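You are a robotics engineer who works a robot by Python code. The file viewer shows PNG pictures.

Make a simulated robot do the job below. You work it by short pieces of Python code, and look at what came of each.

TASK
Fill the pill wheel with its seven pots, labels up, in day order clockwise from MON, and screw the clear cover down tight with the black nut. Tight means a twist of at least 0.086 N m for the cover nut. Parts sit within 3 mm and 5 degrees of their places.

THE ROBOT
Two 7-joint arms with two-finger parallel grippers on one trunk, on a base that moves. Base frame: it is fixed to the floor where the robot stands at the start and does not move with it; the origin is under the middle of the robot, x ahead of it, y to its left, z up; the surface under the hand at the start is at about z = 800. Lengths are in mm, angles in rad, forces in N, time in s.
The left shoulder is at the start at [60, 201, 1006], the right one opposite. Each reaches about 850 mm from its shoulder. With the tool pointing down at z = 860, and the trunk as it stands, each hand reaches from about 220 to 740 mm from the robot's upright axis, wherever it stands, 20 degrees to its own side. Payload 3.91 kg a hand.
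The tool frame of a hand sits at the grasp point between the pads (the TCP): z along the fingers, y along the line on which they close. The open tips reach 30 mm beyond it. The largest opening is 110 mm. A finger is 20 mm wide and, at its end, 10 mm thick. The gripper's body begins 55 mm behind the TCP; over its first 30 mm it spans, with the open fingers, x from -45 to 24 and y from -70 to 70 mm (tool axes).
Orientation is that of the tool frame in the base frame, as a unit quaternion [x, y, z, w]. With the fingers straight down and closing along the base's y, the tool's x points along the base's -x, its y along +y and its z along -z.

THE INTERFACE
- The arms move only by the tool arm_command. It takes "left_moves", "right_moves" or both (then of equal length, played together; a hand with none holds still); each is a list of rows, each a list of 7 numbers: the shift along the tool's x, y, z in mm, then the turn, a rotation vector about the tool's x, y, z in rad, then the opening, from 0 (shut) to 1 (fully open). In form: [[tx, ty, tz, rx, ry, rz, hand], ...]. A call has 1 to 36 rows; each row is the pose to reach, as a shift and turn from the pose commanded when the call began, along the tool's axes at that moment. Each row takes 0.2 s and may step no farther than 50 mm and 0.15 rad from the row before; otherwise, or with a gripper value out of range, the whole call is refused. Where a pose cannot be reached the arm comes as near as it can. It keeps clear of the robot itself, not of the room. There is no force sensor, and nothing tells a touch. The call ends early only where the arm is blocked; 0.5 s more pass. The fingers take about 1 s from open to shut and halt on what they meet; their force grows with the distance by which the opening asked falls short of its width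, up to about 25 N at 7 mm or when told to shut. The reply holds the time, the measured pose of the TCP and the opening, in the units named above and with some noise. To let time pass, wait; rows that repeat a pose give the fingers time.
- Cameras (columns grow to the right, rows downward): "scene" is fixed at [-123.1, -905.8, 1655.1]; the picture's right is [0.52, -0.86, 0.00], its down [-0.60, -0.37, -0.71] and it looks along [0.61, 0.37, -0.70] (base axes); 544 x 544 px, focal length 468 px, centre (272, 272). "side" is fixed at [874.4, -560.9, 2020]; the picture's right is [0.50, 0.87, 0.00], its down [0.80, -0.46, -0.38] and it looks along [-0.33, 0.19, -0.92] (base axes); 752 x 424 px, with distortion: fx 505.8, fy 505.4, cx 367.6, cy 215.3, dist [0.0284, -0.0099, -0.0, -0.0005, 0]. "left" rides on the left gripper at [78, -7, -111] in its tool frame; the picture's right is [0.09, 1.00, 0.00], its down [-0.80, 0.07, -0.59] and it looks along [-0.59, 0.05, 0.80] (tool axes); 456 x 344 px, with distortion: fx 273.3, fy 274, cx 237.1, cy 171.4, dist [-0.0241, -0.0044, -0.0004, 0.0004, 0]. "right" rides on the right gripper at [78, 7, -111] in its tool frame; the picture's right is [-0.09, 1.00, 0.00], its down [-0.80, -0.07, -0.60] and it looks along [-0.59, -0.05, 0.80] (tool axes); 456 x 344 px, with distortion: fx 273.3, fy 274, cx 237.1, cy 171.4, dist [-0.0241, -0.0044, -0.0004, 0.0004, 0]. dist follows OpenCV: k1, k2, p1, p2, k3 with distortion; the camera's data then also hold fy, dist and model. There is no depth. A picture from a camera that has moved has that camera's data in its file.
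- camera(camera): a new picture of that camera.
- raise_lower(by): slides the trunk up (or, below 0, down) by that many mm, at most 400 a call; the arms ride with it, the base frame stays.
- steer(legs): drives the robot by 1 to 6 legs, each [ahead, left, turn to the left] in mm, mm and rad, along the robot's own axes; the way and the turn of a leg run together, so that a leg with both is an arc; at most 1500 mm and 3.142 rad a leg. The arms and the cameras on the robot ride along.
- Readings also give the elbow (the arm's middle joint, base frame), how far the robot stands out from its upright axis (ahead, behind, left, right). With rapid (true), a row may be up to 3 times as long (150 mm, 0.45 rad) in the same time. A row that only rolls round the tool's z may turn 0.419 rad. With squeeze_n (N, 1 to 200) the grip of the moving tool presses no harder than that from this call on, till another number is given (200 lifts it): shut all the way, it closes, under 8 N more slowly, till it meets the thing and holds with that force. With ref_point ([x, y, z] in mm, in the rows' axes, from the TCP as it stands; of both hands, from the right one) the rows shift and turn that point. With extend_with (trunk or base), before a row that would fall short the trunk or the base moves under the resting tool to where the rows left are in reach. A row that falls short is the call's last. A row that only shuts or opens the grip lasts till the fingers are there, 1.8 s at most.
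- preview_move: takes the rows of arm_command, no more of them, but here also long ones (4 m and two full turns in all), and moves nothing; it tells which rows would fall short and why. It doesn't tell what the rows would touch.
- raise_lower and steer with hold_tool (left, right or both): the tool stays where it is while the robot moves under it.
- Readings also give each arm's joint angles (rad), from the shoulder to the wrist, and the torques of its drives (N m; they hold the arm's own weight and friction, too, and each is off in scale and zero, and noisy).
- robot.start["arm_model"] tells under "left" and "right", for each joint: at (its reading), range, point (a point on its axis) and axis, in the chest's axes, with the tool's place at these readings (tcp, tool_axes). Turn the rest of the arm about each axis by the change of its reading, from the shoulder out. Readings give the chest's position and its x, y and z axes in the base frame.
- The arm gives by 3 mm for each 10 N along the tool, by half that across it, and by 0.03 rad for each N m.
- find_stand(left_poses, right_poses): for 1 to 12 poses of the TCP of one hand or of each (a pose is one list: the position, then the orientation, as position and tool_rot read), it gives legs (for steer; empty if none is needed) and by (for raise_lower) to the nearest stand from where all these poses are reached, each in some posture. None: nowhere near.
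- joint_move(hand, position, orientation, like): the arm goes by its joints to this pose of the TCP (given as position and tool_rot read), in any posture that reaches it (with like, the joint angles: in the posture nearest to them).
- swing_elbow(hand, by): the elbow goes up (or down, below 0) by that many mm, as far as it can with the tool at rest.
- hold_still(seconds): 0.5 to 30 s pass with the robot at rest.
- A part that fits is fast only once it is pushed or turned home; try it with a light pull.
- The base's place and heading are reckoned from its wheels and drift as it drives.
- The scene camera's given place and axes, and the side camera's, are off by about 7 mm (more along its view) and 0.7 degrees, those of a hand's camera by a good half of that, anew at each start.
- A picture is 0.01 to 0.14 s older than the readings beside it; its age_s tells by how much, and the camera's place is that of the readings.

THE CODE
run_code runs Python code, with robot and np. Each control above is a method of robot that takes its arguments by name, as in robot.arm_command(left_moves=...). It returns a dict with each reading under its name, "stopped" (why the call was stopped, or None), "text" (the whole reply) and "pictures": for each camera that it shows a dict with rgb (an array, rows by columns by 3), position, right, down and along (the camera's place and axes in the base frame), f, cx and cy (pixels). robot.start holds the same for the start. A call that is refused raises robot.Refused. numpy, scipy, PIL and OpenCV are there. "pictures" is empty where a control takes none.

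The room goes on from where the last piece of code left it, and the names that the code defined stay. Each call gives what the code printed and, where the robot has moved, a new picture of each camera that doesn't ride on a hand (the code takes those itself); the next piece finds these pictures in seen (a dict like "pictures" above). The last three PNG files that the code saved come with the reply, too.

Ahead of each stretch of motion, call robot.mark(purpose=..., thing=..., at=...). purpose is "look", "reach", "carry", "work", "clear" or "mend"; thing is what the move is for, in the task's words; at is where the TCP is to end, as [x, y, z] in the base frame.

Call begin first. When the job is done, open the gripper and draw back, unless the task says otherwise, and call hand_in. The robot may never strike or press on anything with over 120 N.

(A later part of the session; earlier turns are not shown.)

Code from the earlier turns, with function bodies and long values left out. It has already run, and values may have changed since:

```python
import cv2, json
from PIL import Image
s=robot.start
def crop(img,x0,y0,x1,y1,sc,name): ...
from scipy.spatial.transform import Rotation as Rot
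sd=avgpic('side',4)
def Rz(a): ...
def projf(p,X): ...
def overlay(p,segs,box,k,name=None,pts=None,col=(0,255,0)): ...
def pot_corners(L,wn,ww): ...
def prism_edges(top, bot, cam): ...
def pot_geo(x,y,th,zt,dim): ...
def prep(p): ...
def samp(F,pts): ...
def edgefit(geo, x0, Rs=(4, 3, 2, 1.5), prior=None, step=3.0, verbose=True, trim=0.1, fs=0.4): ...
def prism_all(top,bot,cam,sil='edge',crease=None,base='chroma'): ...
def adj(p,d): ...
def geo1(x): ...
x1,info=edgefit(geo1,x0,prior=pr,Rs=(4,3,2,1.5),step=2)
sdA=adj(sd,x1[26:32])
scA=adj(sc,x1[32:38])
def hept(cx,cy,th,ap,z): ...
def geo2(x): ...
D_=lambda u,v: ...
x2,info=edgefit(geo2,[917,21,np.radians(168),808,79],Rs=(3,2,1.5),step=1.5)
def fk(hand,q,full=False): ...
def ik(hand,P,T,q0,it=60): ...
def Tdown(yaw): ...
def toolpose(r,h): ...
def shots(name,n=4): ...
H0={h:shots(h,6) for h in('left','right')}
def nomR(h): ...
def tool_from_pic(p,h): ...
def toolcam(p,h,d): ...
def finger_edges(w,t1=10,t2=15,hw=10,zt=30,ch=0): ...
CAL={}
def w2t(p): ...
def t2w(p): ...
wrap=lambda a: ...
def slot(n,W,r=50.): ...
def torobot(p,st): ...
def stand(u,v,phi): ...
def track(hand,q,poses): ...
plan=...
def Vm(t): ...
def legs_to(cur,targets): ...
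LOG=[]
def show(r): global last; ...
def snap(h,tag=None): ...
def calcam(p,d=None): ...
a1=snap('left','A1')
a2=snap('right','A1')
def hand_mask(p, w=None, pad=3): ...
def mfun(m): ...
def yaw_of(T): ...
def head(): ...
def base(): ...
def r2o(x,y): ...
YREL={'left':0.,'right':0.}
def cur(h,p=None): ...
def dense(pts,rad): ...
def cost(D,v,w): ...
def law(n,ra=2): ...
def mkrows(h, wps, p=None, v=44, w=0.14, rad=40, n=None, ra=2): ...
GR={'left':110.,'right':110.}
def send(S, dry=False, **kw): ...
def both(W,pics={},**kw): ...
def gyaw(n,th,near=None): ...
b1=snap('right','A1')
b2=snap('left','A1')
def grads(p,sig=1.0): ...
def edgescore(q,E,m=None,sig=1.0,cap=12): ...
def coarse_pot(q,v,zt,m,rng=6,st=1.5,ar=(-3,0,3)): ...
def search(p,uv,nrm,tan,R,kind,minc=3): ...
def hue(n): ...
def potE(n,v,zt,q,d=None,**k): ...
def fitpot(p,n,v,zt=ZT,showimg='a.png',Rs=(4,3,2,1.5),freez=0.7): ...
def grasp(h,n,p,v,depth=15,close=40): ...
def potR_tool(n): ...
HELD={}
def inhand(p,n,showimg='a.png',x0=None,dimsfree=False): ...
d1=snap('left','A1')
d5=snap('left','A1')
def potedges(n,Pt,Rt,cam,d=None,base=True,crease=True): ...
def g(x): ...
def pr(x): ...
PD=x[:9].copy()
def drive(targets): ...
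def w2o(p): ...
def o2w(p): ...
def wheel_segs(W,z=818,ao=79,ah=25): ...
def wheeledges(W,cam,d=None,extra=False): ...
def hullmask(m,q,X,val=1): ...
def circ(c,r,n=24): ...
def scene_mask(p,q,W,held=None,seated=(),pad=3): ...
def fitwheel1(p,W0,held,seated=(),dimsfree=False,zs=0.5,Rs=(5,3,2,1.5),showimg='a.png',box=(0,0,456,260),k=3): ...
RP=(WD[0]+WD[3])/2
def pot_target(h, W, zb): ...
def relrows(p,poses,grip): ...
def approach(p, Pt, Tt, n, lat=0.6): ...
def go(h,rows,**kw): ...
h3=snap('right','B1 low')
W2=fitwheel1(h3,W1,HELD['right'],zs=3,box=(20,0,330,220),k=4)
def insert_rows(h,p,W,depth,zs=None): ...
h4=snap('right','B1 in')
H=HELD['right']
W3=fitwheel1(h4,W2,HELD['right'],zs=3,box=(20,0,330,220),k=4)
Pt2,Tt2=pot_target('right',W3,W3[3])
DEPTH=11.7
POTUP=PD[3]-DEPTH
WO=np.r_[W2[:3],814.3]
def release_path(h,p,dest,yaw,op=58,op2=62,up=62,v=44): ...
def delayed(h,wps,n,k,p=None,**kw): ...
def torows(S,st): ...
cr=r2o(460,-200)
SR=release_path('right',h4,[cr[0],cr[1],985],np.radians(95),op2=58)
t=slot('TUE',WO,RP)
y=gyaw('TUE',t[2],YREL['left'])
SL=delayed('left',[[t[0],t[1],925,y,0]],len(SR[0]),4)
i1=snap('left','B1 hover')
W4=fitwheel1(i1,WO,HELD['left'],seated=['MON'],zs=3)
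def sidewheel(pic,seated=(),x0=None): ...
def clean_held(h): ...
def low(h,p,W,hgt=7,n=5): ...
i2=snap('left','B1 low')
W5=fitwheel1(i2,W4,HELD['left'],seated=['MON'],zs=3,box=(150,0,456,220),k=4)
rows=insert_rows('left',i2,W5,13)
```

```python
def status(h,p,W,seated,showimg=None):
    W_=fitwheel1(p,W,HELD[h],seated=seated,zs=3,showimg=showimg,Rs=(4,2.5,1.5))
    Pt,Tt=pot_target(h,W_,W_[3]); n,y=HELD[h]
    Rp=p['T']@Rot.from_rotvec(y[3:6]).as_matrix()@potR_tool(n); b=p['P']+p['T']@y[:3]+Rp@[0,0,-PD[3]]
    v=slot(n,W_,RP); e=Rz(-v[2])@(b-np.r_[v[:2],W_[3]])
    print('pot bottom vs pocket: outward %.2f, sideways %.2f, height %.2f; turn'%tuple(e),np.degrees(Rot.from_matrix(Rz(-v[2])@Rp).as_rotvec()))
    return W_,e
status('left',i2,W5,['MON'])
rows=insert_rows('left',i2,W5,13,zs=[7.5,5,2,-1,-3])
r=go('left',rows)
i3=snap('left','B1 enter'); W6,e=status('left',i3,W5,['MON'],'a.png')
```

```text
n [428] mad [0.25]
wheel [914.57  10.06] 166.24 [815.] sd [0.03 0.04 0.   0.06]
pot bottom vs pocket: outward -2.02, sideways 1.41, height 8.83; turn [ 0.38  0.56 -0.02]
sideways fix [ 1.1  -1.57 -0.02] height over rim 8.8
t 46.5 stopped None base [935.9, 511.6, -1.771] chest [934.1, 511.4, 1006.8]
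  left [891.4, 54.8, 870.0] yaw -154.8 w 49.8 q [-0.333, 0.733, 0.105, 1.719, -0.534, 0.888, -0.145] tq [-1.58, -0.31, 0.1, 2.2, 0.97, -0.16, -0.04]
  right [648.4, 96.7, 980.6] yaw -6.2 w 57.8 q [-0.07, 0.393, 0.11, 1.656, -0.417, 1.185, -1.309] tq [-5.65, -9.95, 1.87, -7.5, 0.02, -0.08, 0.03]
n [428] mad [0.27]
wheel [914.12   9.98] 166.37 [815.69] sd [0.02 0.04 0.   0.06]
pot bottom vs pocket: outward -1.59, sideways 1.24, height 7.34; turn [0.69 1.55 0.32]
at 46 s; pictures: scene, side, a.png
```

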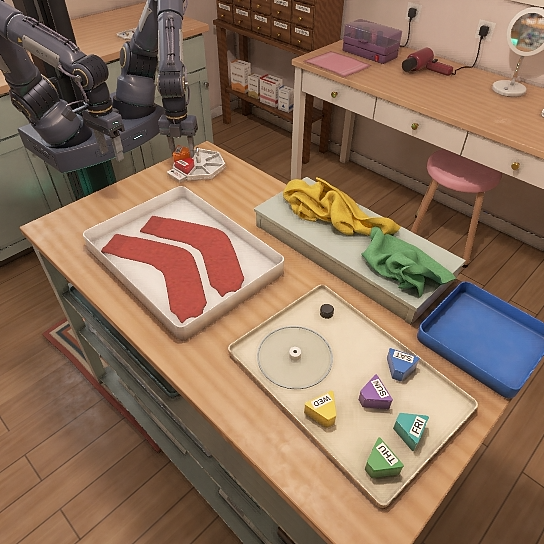

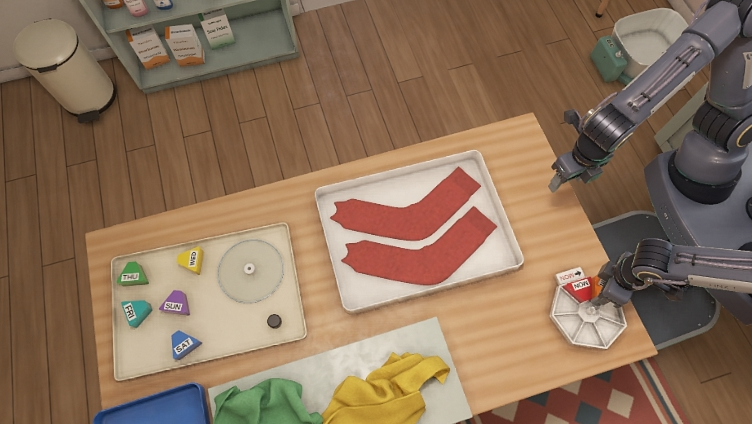

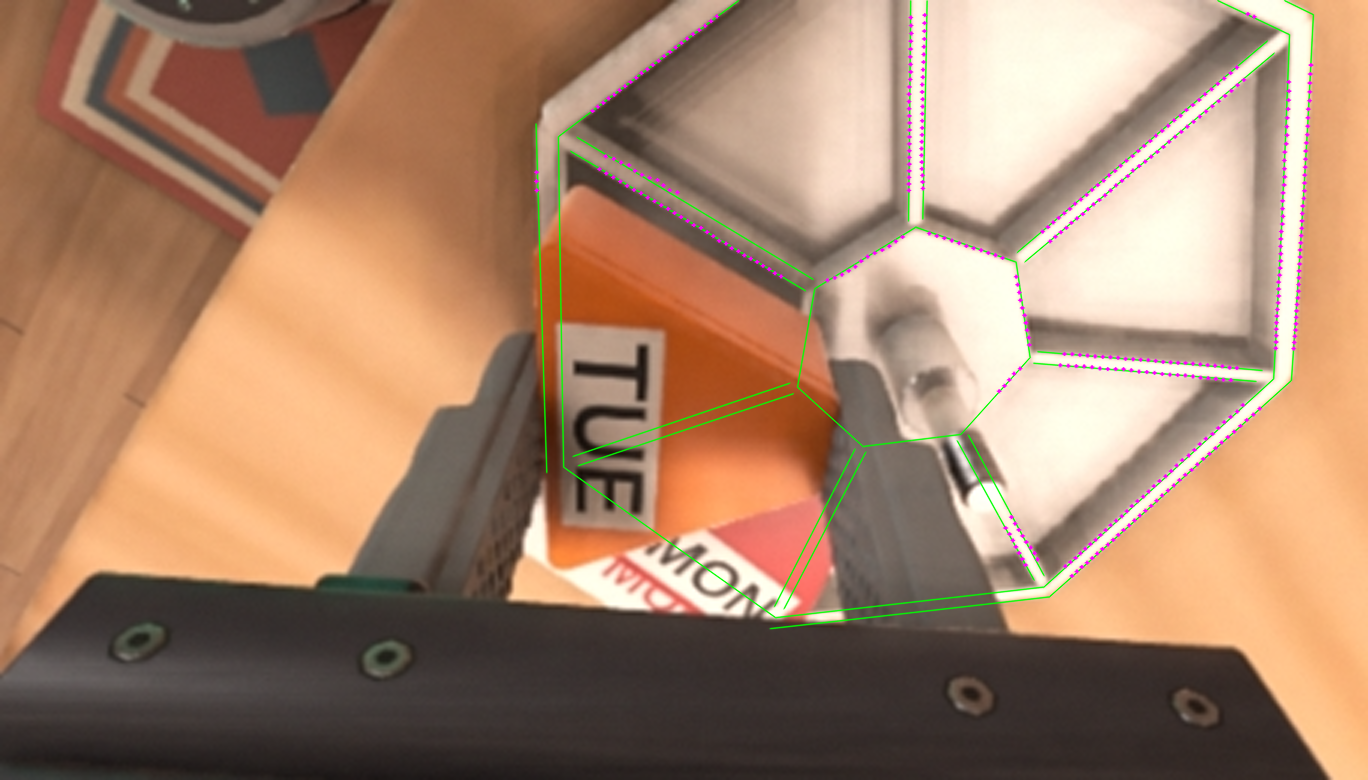

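```python
def boxsegs(P,T,x0,x1,y0,y1,z0,z1):
    c=np.array([[x,y,z] for x in(x0,x1) for y in(y0,y1) for z in(z0,z1)],float)@T.T+P
    return [(c[i],c[j]) for i in range(8) for j in range(i+1,8) if bin(i^j).count('1')==1]
P,T=toolpose(s,'right'); segs=[]
for sg in(-1,1): segs+=boxsegs(P,T,-10,10,sg*55,sg*65,0,30)+boxsegs(P,T,-10,10,sg*55,sg*70,-50,0)
a=overlay(scA,segs,(100,180,200,265),9); b=overlay(scA,[],(100,180,200,265),9)
Image.fromarray(np.hstack([a,np.clip((b/255.)**0.6*255,0,255).astype(np.uint8)])).save('a.png')
q=calcam(i3); segs=[]
for r_,z in((7.5,0),(7.5,25),(4,25),(4,54.5)):
    c=circ([W6[0],W6[1],W6[3]+z],r_); segs+=[(c[i],c[(i+1)%24]) for i in range(24)]
segs+=boxsegs(i3['P'],i3['T'],-10,10,24.9,34.9,0,30)+boxsegs(i3['P'],i3['T'],-10,10,24.9,39.9,-50,0)
a=overlay(q,segs,(255,85,365,215),8); b=overlay(q,[],(255,85,365,215),8)
Image.fromarray(np.hstack([a,b])).save('b.png')
a=overlay(sdA,[],(430,40,490,100),14);b=overlay(sdA,[],(255,100,350,160),14)
Image.fromarray(np.hstack([a,b])).save('c.png')
```

```text
at 46 s; pictures: a.png, b.png
```

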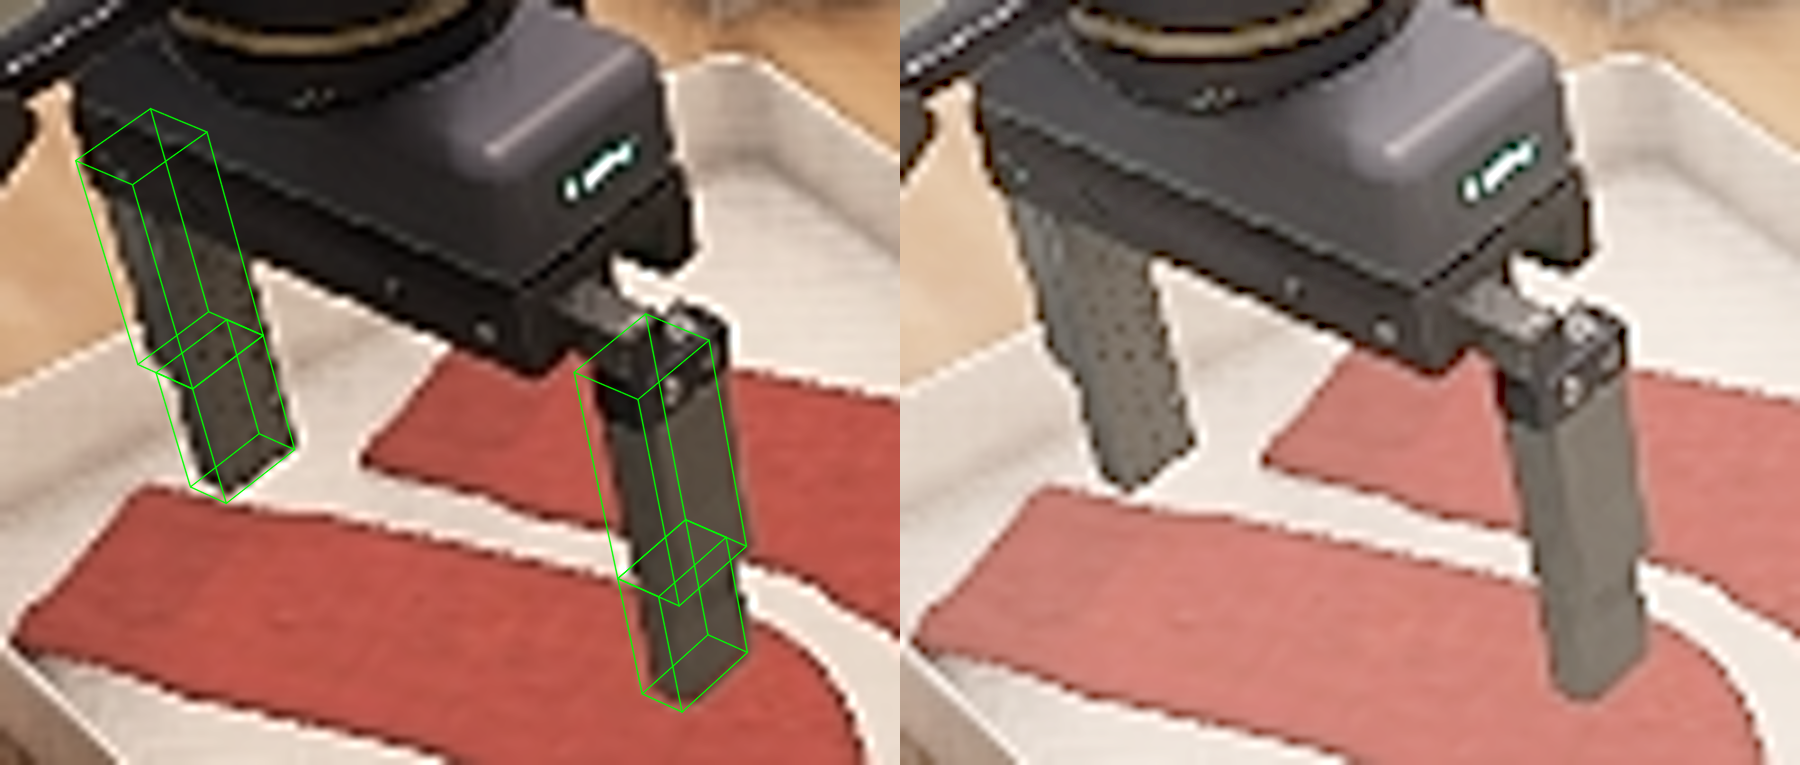

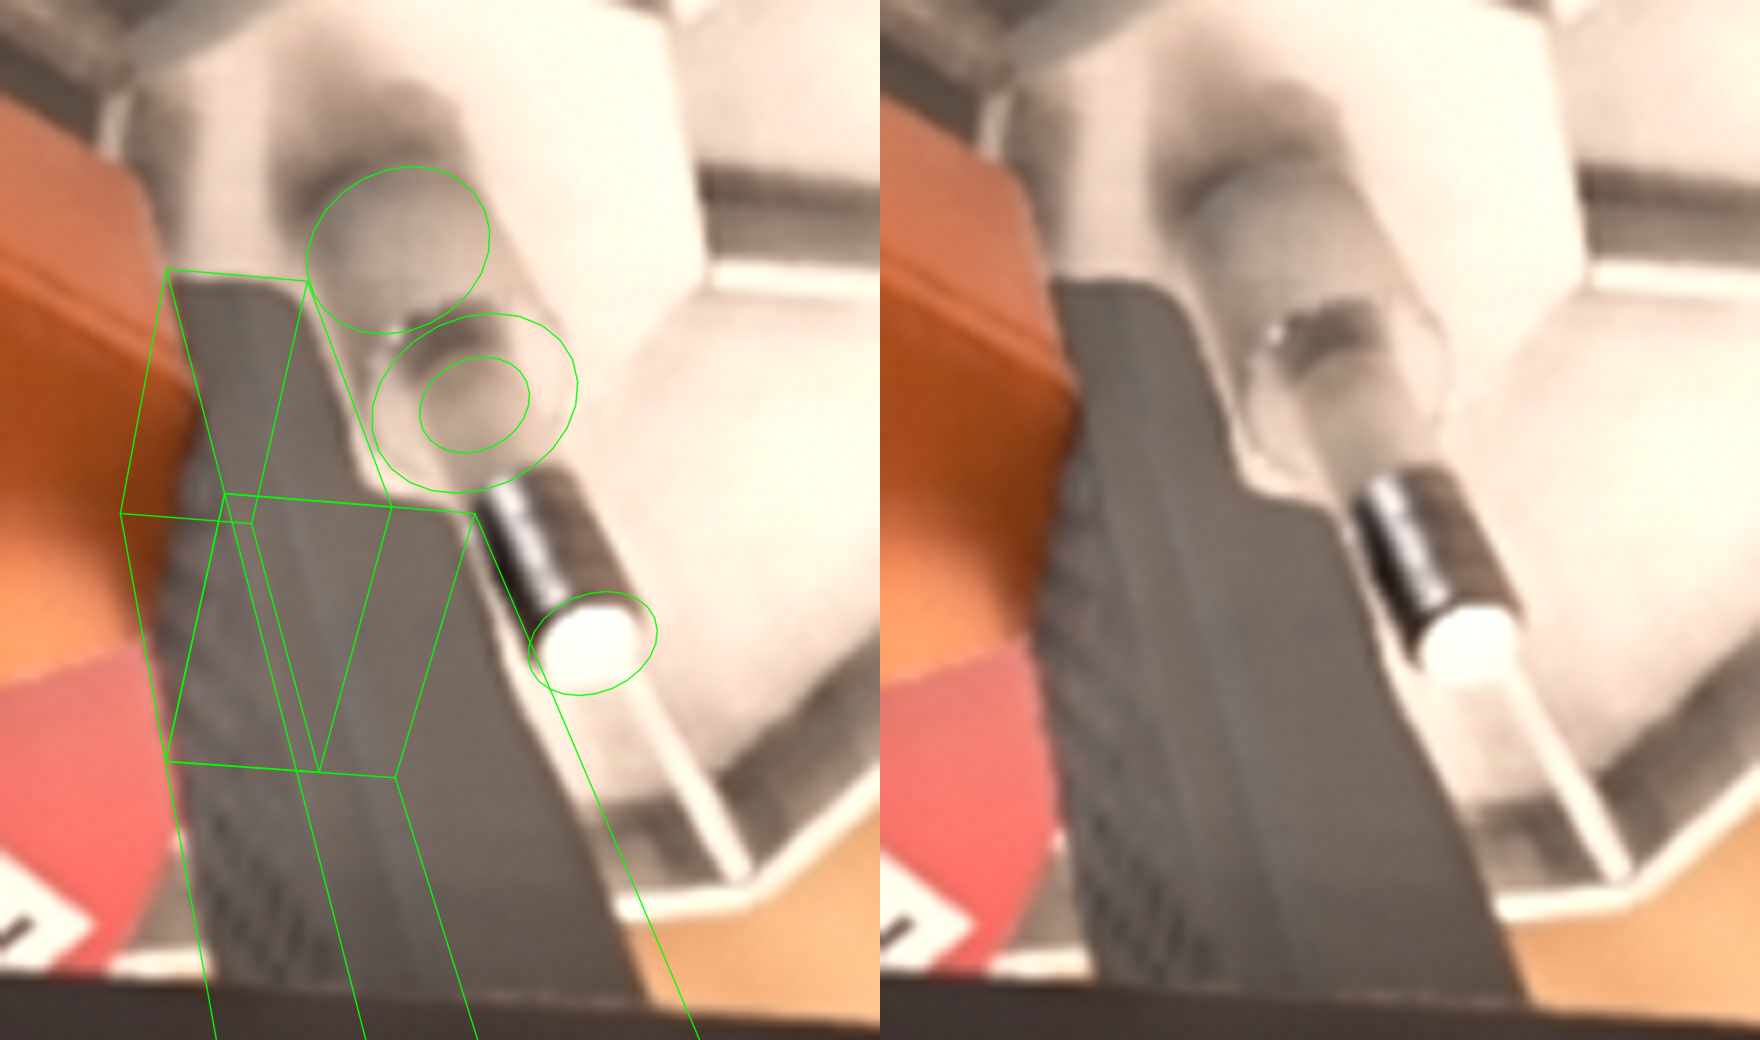

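```python
for L_ in LOG[-5:]: print(L_['time'],L_['left_joint angles'],L_['left_joint torques'],L_['left_position'])
def wrench(h,La,Lb):
    q=np.array(Lb[h+'_joint angles']); p,t,pts,axs=fk(h,q,True)
    J=np.vstack([np.cross(axs,(p-pts)/1000).T,axs.T])
    dt=np.array(Lb[h+'_joint torques'])-np.array(La[h+'_joint torques'])
    w=1/np.array([.6,.6,.5,.5,.1,.1,.05])
    F=np.linalg.lstsq(J.T*w[:,None],-dt*w,rcond=None)[0]
    C=np.linalg.inv((J*w)@(J*w).T); 
    return t.T@F[:3],t.T@F[3:],np.sqrt(np.diag(C))
for a in(-2,-3): print(wrench('left',LOG[a],LOG[-1]))
print('MON press',wrench('right',LOG[-5],LOG[-4]))
# where is MON relative to the left tool?
q=calcam(i3); v=slot('MON',W6,RP); t,b=pot_geo(*v,W6[3]+POTUP,[*PD[:3],POTUP])
print((t-i3['P'])@i3['T']); print('post top',(np.r_[W6[:2],W6[3]+54.5]-i3['P'])@i3['T'],'shoulder',(np.r_[W6[:2],W6[3]+25]-i3['P'])@i3['T'])
E=potE('MON',v,W6[3]+POTUP,q)
overlay(q,[(e[0],e[1]) for e in E],(160,110,330,220),8,'a.png')
p=prep(dict(seen['side'])); overlay(adj(p,x1[26:32]),[],(545,255,645,355),9,'b.png')
p=prep(dict(seen['scene'])); overlay(adj(p,x1[32:38]),[],(150,110,240,190),11,'c.png');
```

```text
37.9 [0.028, 0.29, 0.086, 1.724, -0.403, 1.171, -0.709] [-2.51, -9.07, 2.51, -4.93, -0.09, -0.07, 0.02] [1096.3, 29.0, 983.4]
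39.5 [0.028, 0.29, 0.086, 1.724, -0.403, 1.171, -0.709] [-3.03, -8.33, 2.36, -4.8, -0.04, -0.07, 0.0] [1096.2, 29.1, 983.5]
44.0 [-0.339, 0.632, 0.157, 1.674, -0.466, 1.059, -0.197] [-3.42, -11.1, 2.51, -4.59, -0.01, 0.01, 0.02] [893.4, 61.9, 926.0]
45.3 [-0.321, 0.733, 0.115, 1.709, -0.52, 0.908, -0.168] [-3.54, -10.02, 1.73, -3.51, -0.18, -0.16, 0.04] [892.4, 53.5, 871.3]
46.5 [-0.333, 0.733, 0.105, 1.719, -0.534, 0.888, -0.145] [-1.58, -0.31, 0.1, 2.2, 0.97, -0.16, -0.04] [891.4, 54.8, 870.0]
(array([ -0.01,   3.01, -22.26]), array([-0.9 ,  0.22, -0.08]), array([2.18, 1.53, 1.26, 0.34, 0.47, 0.05]))
(array([ -1.92,   4.49, -25.94]), array([-0.32,  0.74, -0.06]), array([2.18, 1.53, 1.26, 0.34, 0.47, 0.05]))
MON press (array([ 5.87,  0.19, -5.02]), array([-0.23, -0.86, -0.01]), array([2.25, 1.84, 1.11, 0.4 , 0.48, 0.05]))
[[-12.56  26.44  32.97]
 [-36.8  -24.39  31.94]
 [-78.96  28.09  33.96]
 [-24.09  40.79  33.52]]
post top [ 0.67 50.11  1.1 ] shoulder [ 1.09 49.31 30.58]
at 46 s; pictures: a.png, b.png, c.png
```

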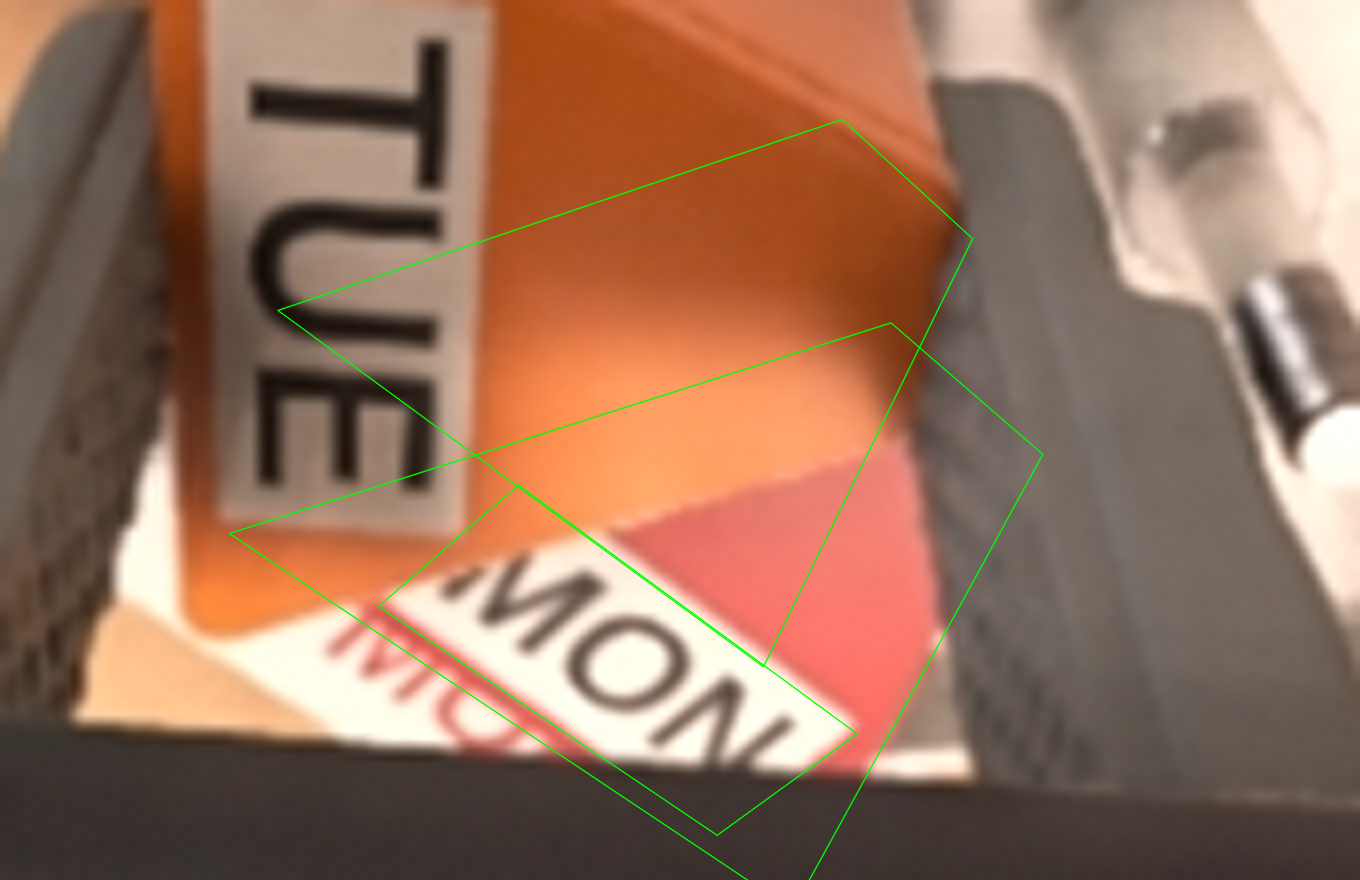

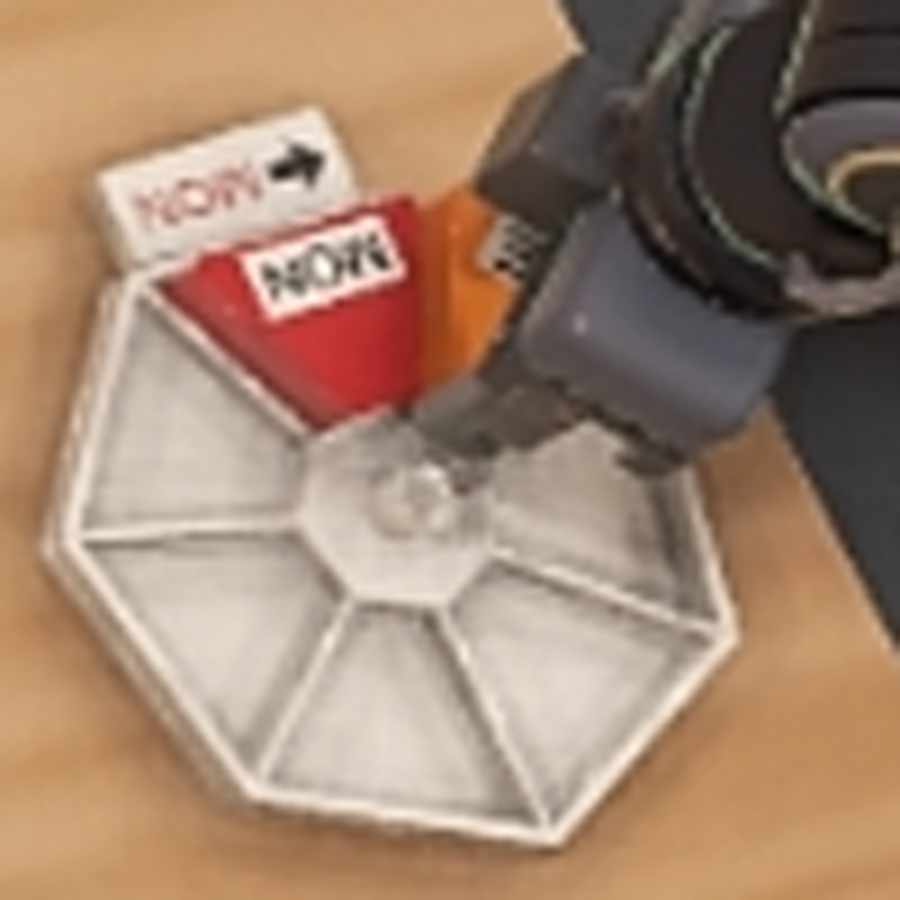

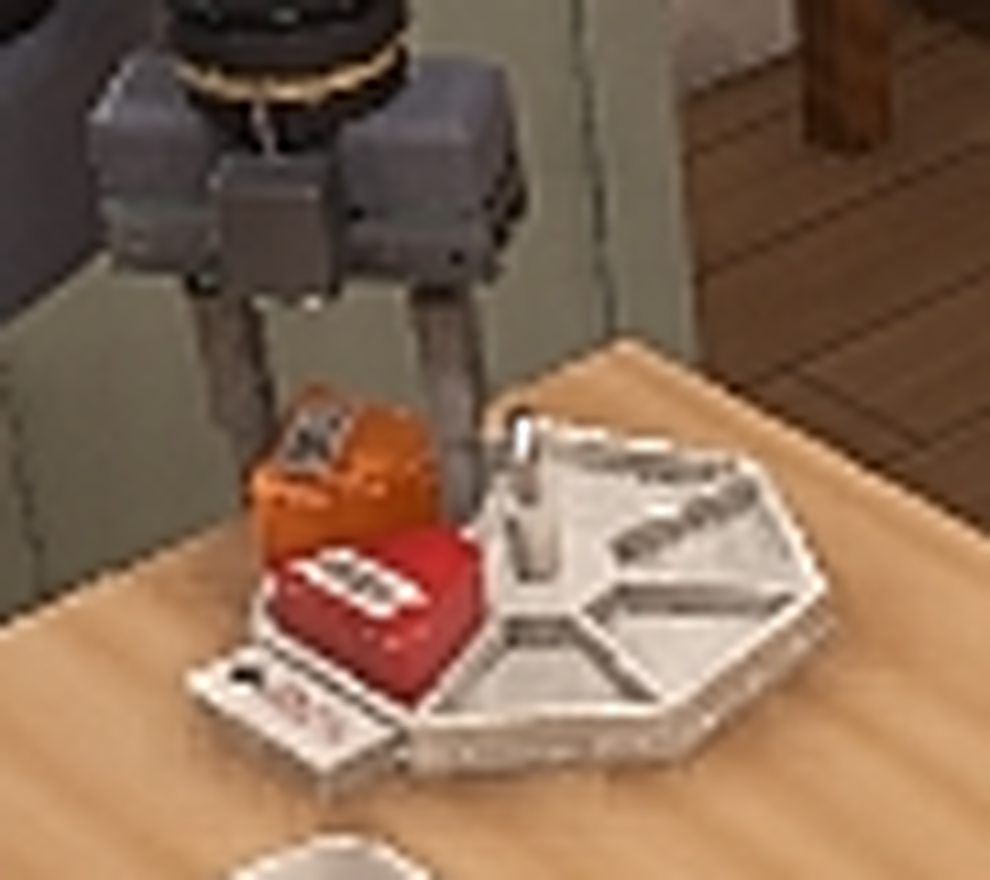

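```python
robot.mark(purpose='mend',thing='TUE pot: lift the finger off what it rests on',at=[891.,55.,874.])
r=go('left',[[0,0,-5,0,0,0,0],[0,0,-11,0,0,0,0],[0,0,-14,0,0,0,0]])
i4=snap('left','B1 relieved'); H=HELD['left']; inhand(i4,'TUE',showimg=None,x0=H[1]); HELD['left']=H
W7,e=status('left',i4,W5,['MON'],'a.png')
q=calcam(i4); v=slot('MON',W7,RP); t,b=pot_geo(*v,W7[3]+POTUP,[*PD[:3],POTUP])
print((t-i4['P'])@i4['T']); print('post top',(np.r_[W7[:2],W7[3]+54.5]-i4['P'])@i4['T'],'shoulder',(np.r_[W7[:2],W7[3]+25]-i4['P'])@i4['T'])
overlay(q,[(e[0],e[1]) for e in potE('MON',v,W7[3]+POTUP,q)],(160,110,330,220),8,'b.png');
```

```text
t 47.3 stopped None base [935.9, 511.6, -1.771] chest [934.4, 509.4, 1005.0]
  left [893.3, 55.5, 872.6] yaw -155.0 w 49.8 q [-0.321, 0.731, 0.117, 1.709, -0.511, 0.92, -0.169] tq [-3.35, -10.3, 3.09, -2.76, 0.5, 0.05, -0.04]
  right [648.2, 97.1, 980.7] yaw -6.2 w 57.8 q [-0.07, 0.389, 0.11, 1.658, -0.415, 1.189, -1.309] tq [-6.2, -10.89, 1.94, -7.05, 0.05, -0.05, 0.07]
n [254] mad [0.16]
TUE in hand [ 0.32  0.16 12.72] [-0.01  0.32 -0.25] []
n [430] mad [0.29]
wheel [914.96   9.89] 166.29 [815.15] sd [0.03 0.04 0.   0.07]
pot bottom vs pocket: outward 0.08, sideways -0.83, height 8.89; turn [-0.14  0.01  0.11]
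[[-14.32  27.77  33.64]
 [-38.74 -22.99  33.62]
 [-80.72  29.68  33.61]
 [-25.8   42.17  33.64]]
post top [-0.54 50.53  1.33] shoulder [-0.55 50.52 30.83]
at 47 s; pictures: scene, side, a.png, b.png
```

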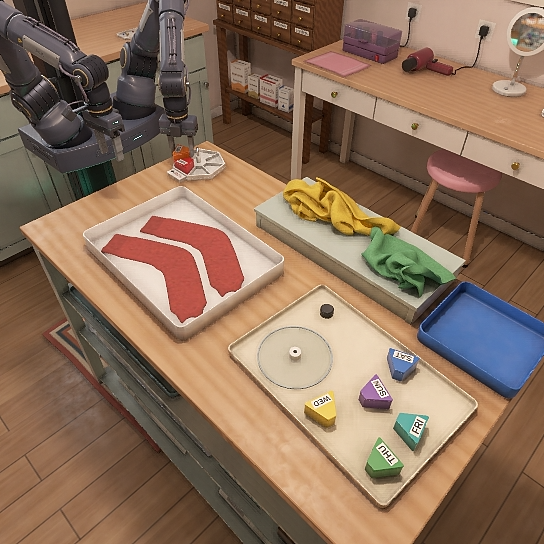

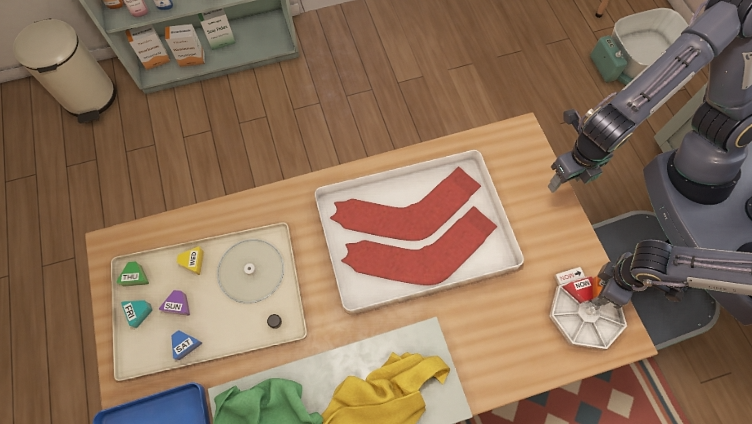

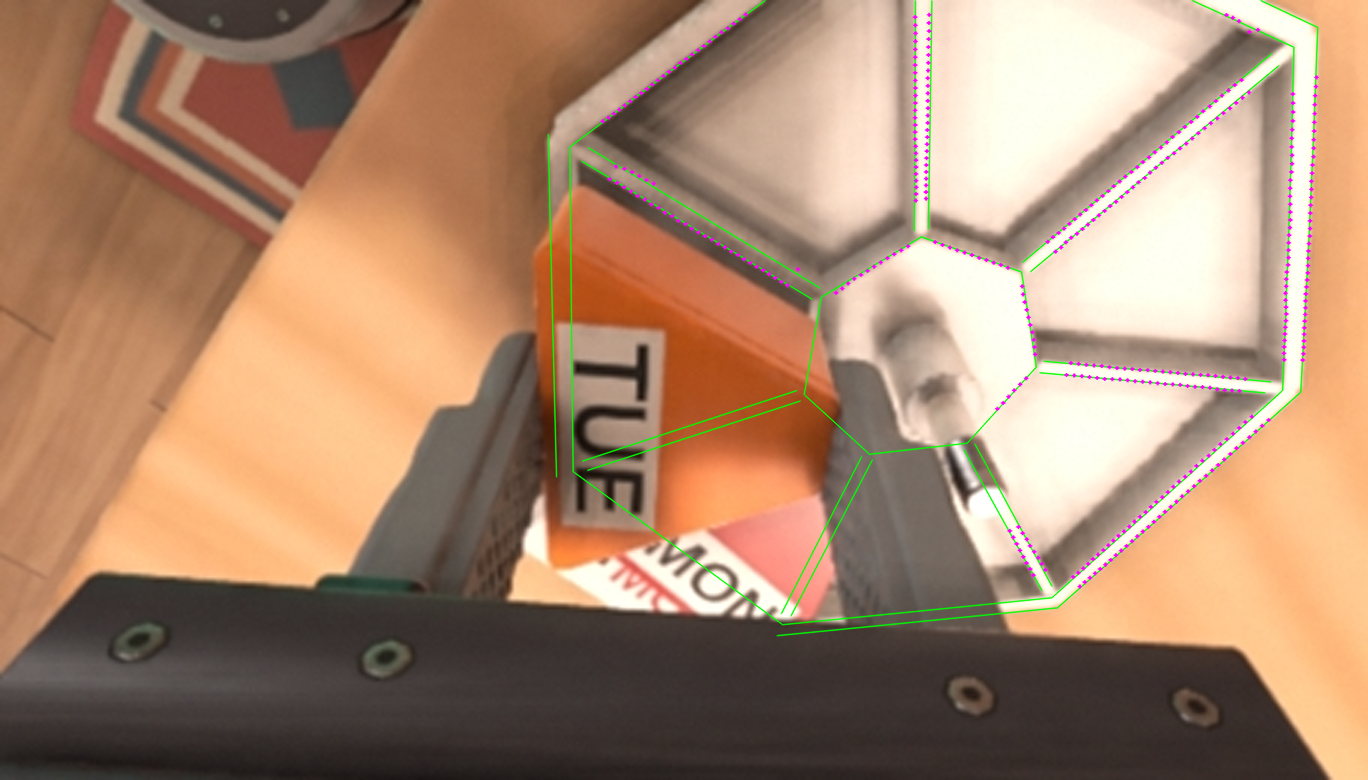

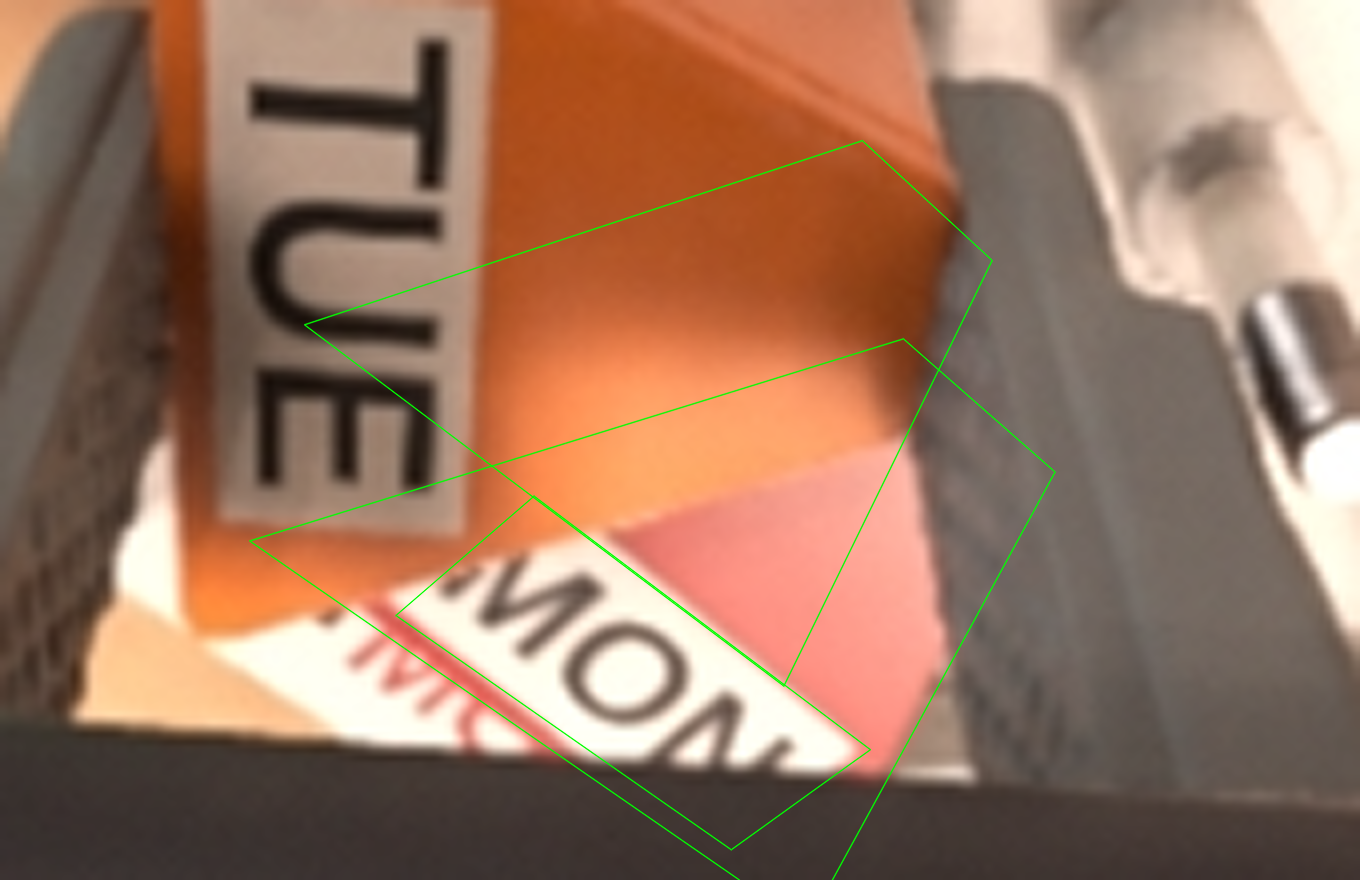

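```python
print(wrench('left',LOG[-4],LOG[-1]))
ims=[]
for p,W_ in((i2,W5),(i3,W6),(i4,W7)):
    q=calcam(p); v=slot('MON',W_,RP)
    ims.append(overlay(q,[(e[0],e[1]) for e in potE('MON',v,W_[3]+POTUP,q) if e[2]],(190,150,300,215),8))
Image.fromarray(np.vstack(ims)).save('a.png')
ims=[]
for p,W_,box in((h3,W2,(120,90,200,180)),(h4,W3,(110,100,190,190)),(i1,W4,(270,60,350,150))):
    q=calcam(p); segs=[]
    for r_,z in((7.5,0),(7.5,24),(3.3,24),(3.3,54.5)):
        c=circ([W_[0],W_[1],W_[3]+z],r_); segs+=[(c[i],c[(i+1)%24]) for i in range(24)]
    ims.append(np.vstack([overlay(q,segs,box,7),overlay(q,[],box,7)]))
Image.fromarray(np.hstack(ims)).save('b.png')
```

```text
(array([-4.04,  3.52, -1.79]), array([ 0.03,  0.91, -0.06]), array([2.19, 1.53, 1.24, 0.34, 0.47, 0.05]))
at 47 s; pictures: a.png, b.png
```

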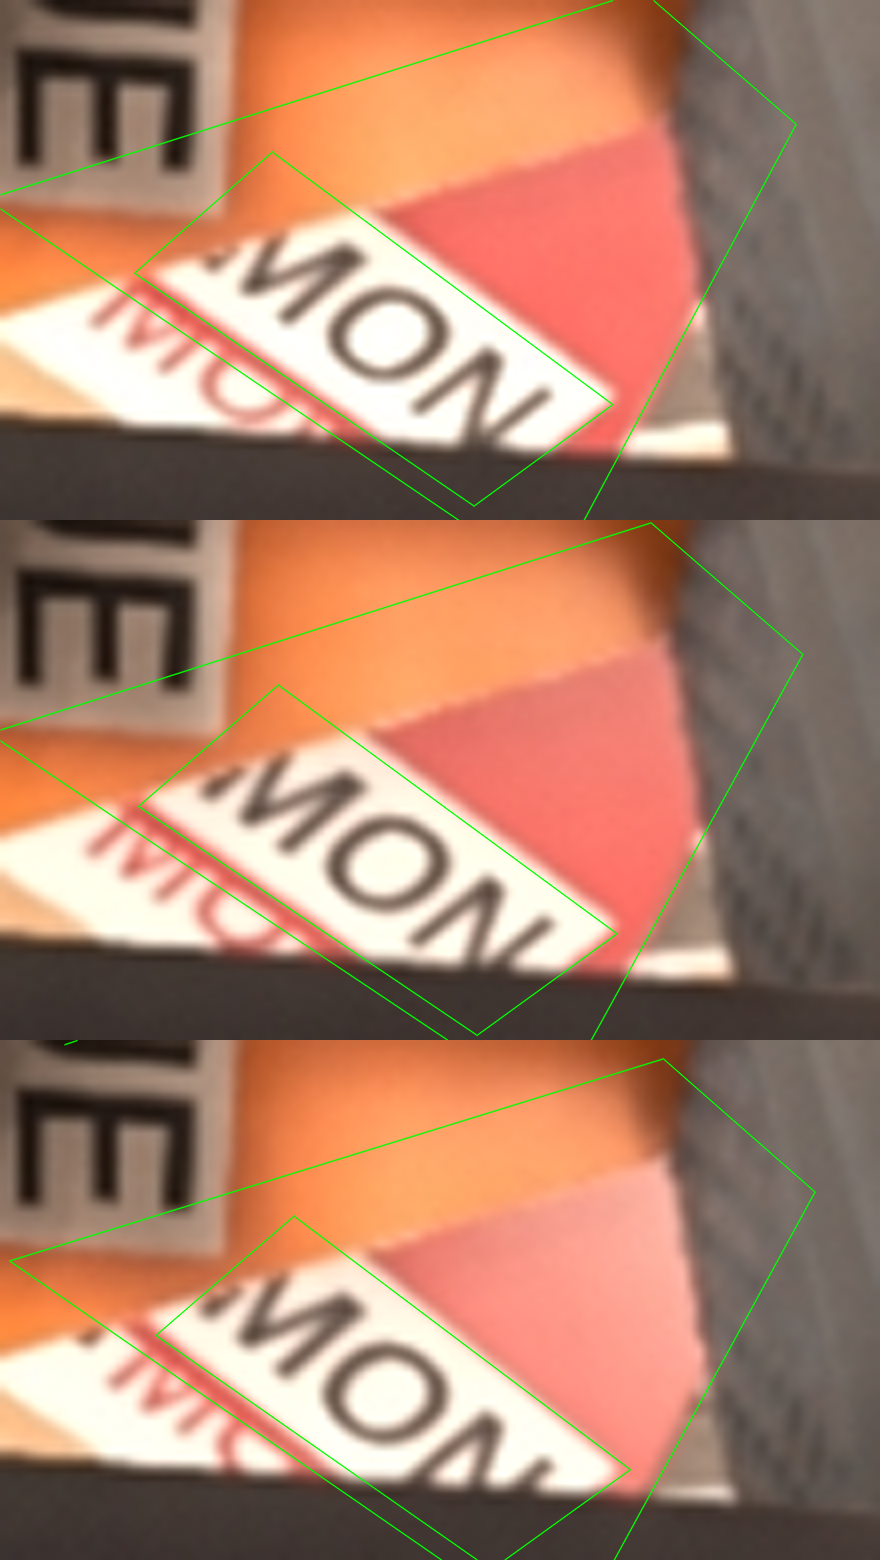

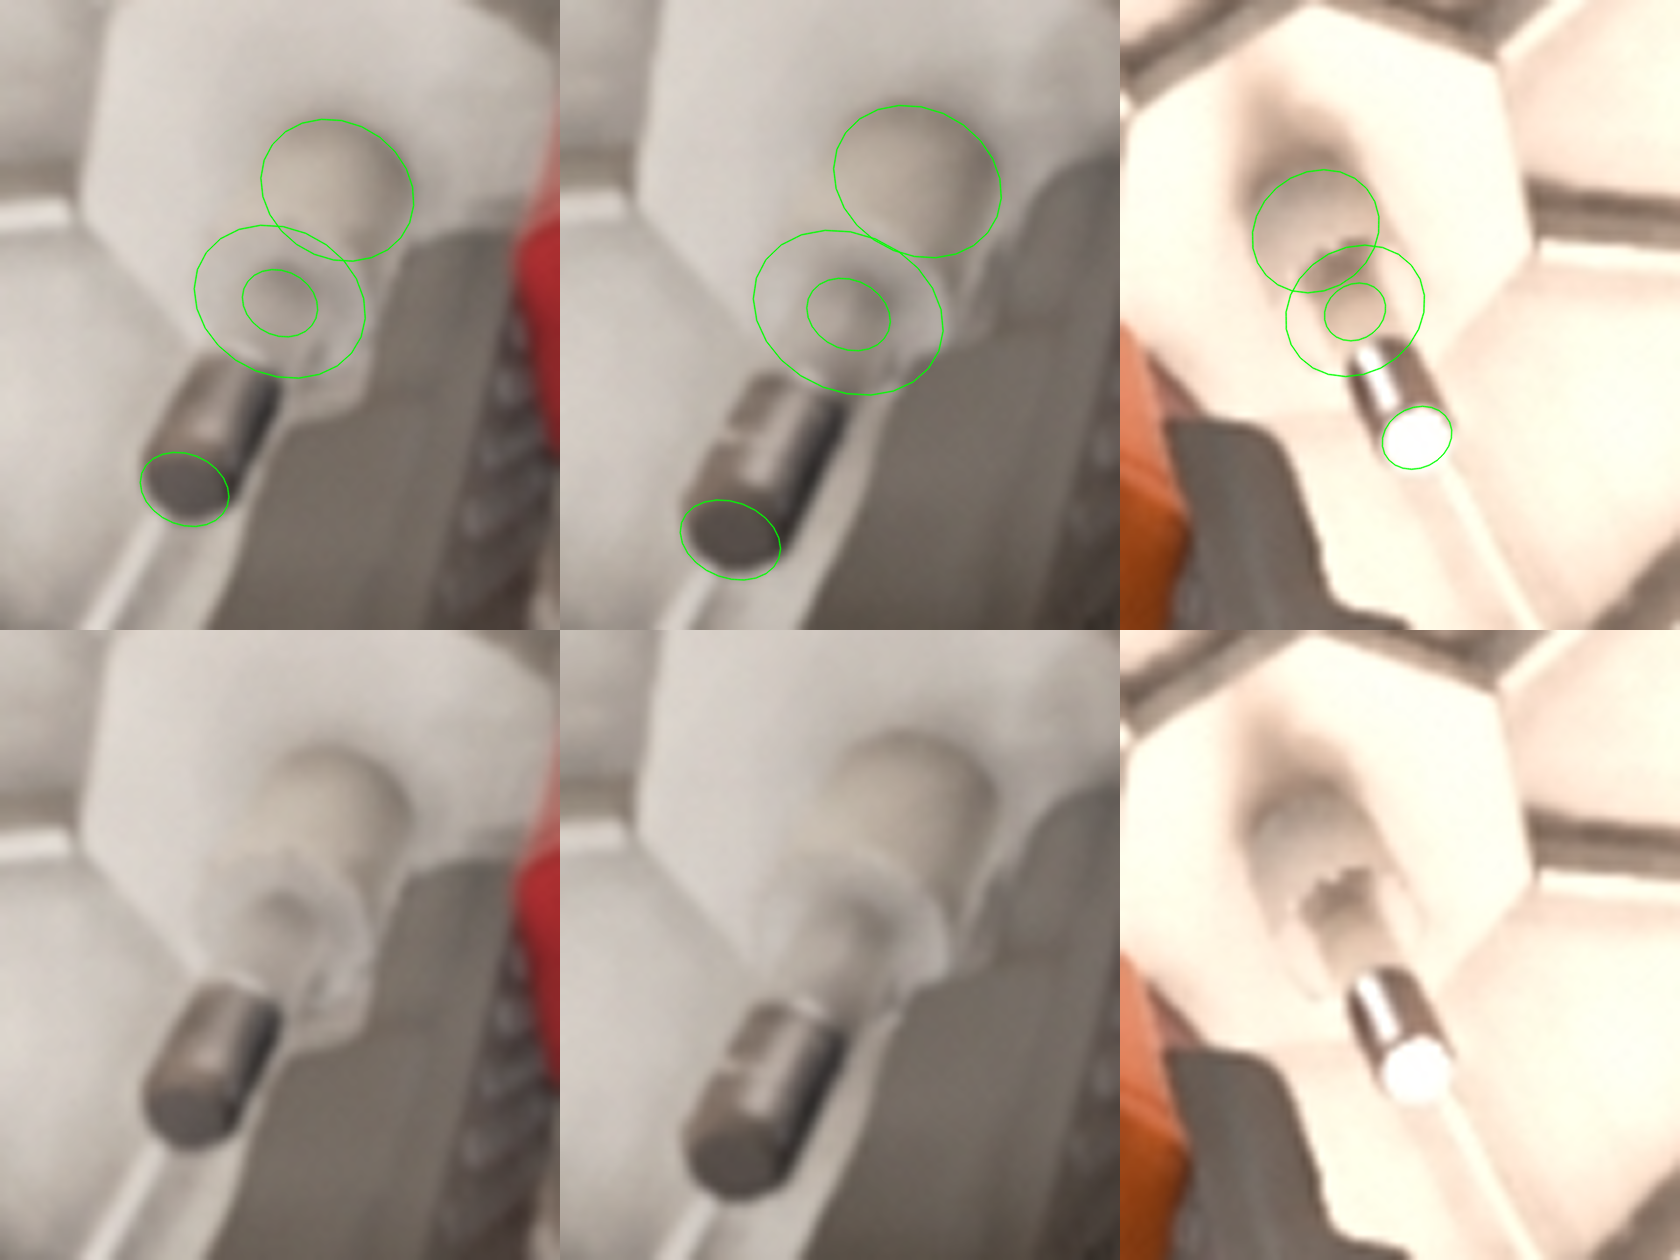

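```python
j1=snap('right','B1 aside')
for h in H0: H0[h]['w_']=109.9
SETS={'left':[H0['left'],a1,b2,d1,d5],'right':[H0['right'],a2,b1,j1]}
def finger_edges2(w,t1,t2,hw,zt,hwf):
    E=[]
    for sg in(-1,1):
        y=sg*w/2
        E.append((np.array([hw,y+sg*t1,6]),np.array([hw,y+sg*t1,24]),'edge'))
        E.append((np.array([hw,y+sg*t2,-14]),np.array([hw,y+sg*t2,-3]),'edge'))
        E.append((np.array([-hwf,y,-15]),np.array([-hwf,y,zt-1]),'edge'))
        E.append((np.array([-hwf,y,zt]),np.array([hw,y,zt]),'edge'))
        E.append((np.array([hw,y+sg*0.5,zt]),np.array([hw,y+sg*7,zt]),'edge'))
        E.append((np.array([hw,y+sg*9.5,0.]),np.array([hw,y+sg*14,0.]),None))
    return E
def g(x):
    out=[]
    for k,h in enumerate(('left','right')):
        for p in SETS[h]:
            q=toolcam(p,h,x[6*k:6*k+6])
            E=finger_edges2(p['w_']+x[12],x[13],x[14],10-x[16],30-x[17],10-x[18])
            E.append((np.array([24,-45,x[15]]),np.array([24,45,x[15]]),'edge'))
            out.append((q,E,None))
    return out
x0=np.r_[CAL['left'],CAL['right'],0,8.4,12.9,-56,0,0,0]
pr=lambda x:np.r_[x[0:3]/3,x[3:6]/0.005,x[6:9]/3,x[9:12]/0.005,x[12]/1,x[16:19]/0.3]*1.5
x,info=edgefit(g,x0,Rs=(2.5,1.5,1.5),step=1.5,prior=pr)
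for k in(0,1): print(x[6*k:6*k+3],np.degrees(x[6*k+3:6*k+6]),'sd',info['sd'][6*k:6*k+3],np.degrees(info['sd'][6*k+3:6*k+6]))
print(x[12:],info['sd'][12:]); print(CAL)
G=g(x)
ims=[overlay(G[i][0],[(e[0],e[1]) for e in G[i][1] if e[2]],(120,100,360,220),5,pts=info['M'][i][2][::2]) for i in(2,8)]
Image.fromarray(np.vstack(ims)).save('a.png')
xcal=x.copy()
```

```text
n [307, 306, 298, 298, 298, 300, 293, 287, 276] mad [0.14, 0.18, 0.24, 0.26, 0.25, 0.17, 0.2, 0.23, 0.27]
[-1.76  4.58 -0.86] [-0.01 -0.24 -0.09] sd [0.14 0.13 0.15] [0.03 0.05 0.03]
[-0.46 -2.7  -2.29] [-0.11  0.1  -0.11] sd [0.14 0.15 0.16] [0.04 0.05 0.04]
[  1.73   9.19  13.82 -56.73   0.27  -0.03   0.29] [0.07 0.04 0.05 0.15 0.06 0.08 0.06]
{'left': array([-3.5 ,  4.45,  1.01, -0.  , -0.  , -0.  ]), 'right': array([-1.79, -2.77,  0.24, -0.  , -0.  , -0.  ])}
at 47 s; pictures: a.png
```

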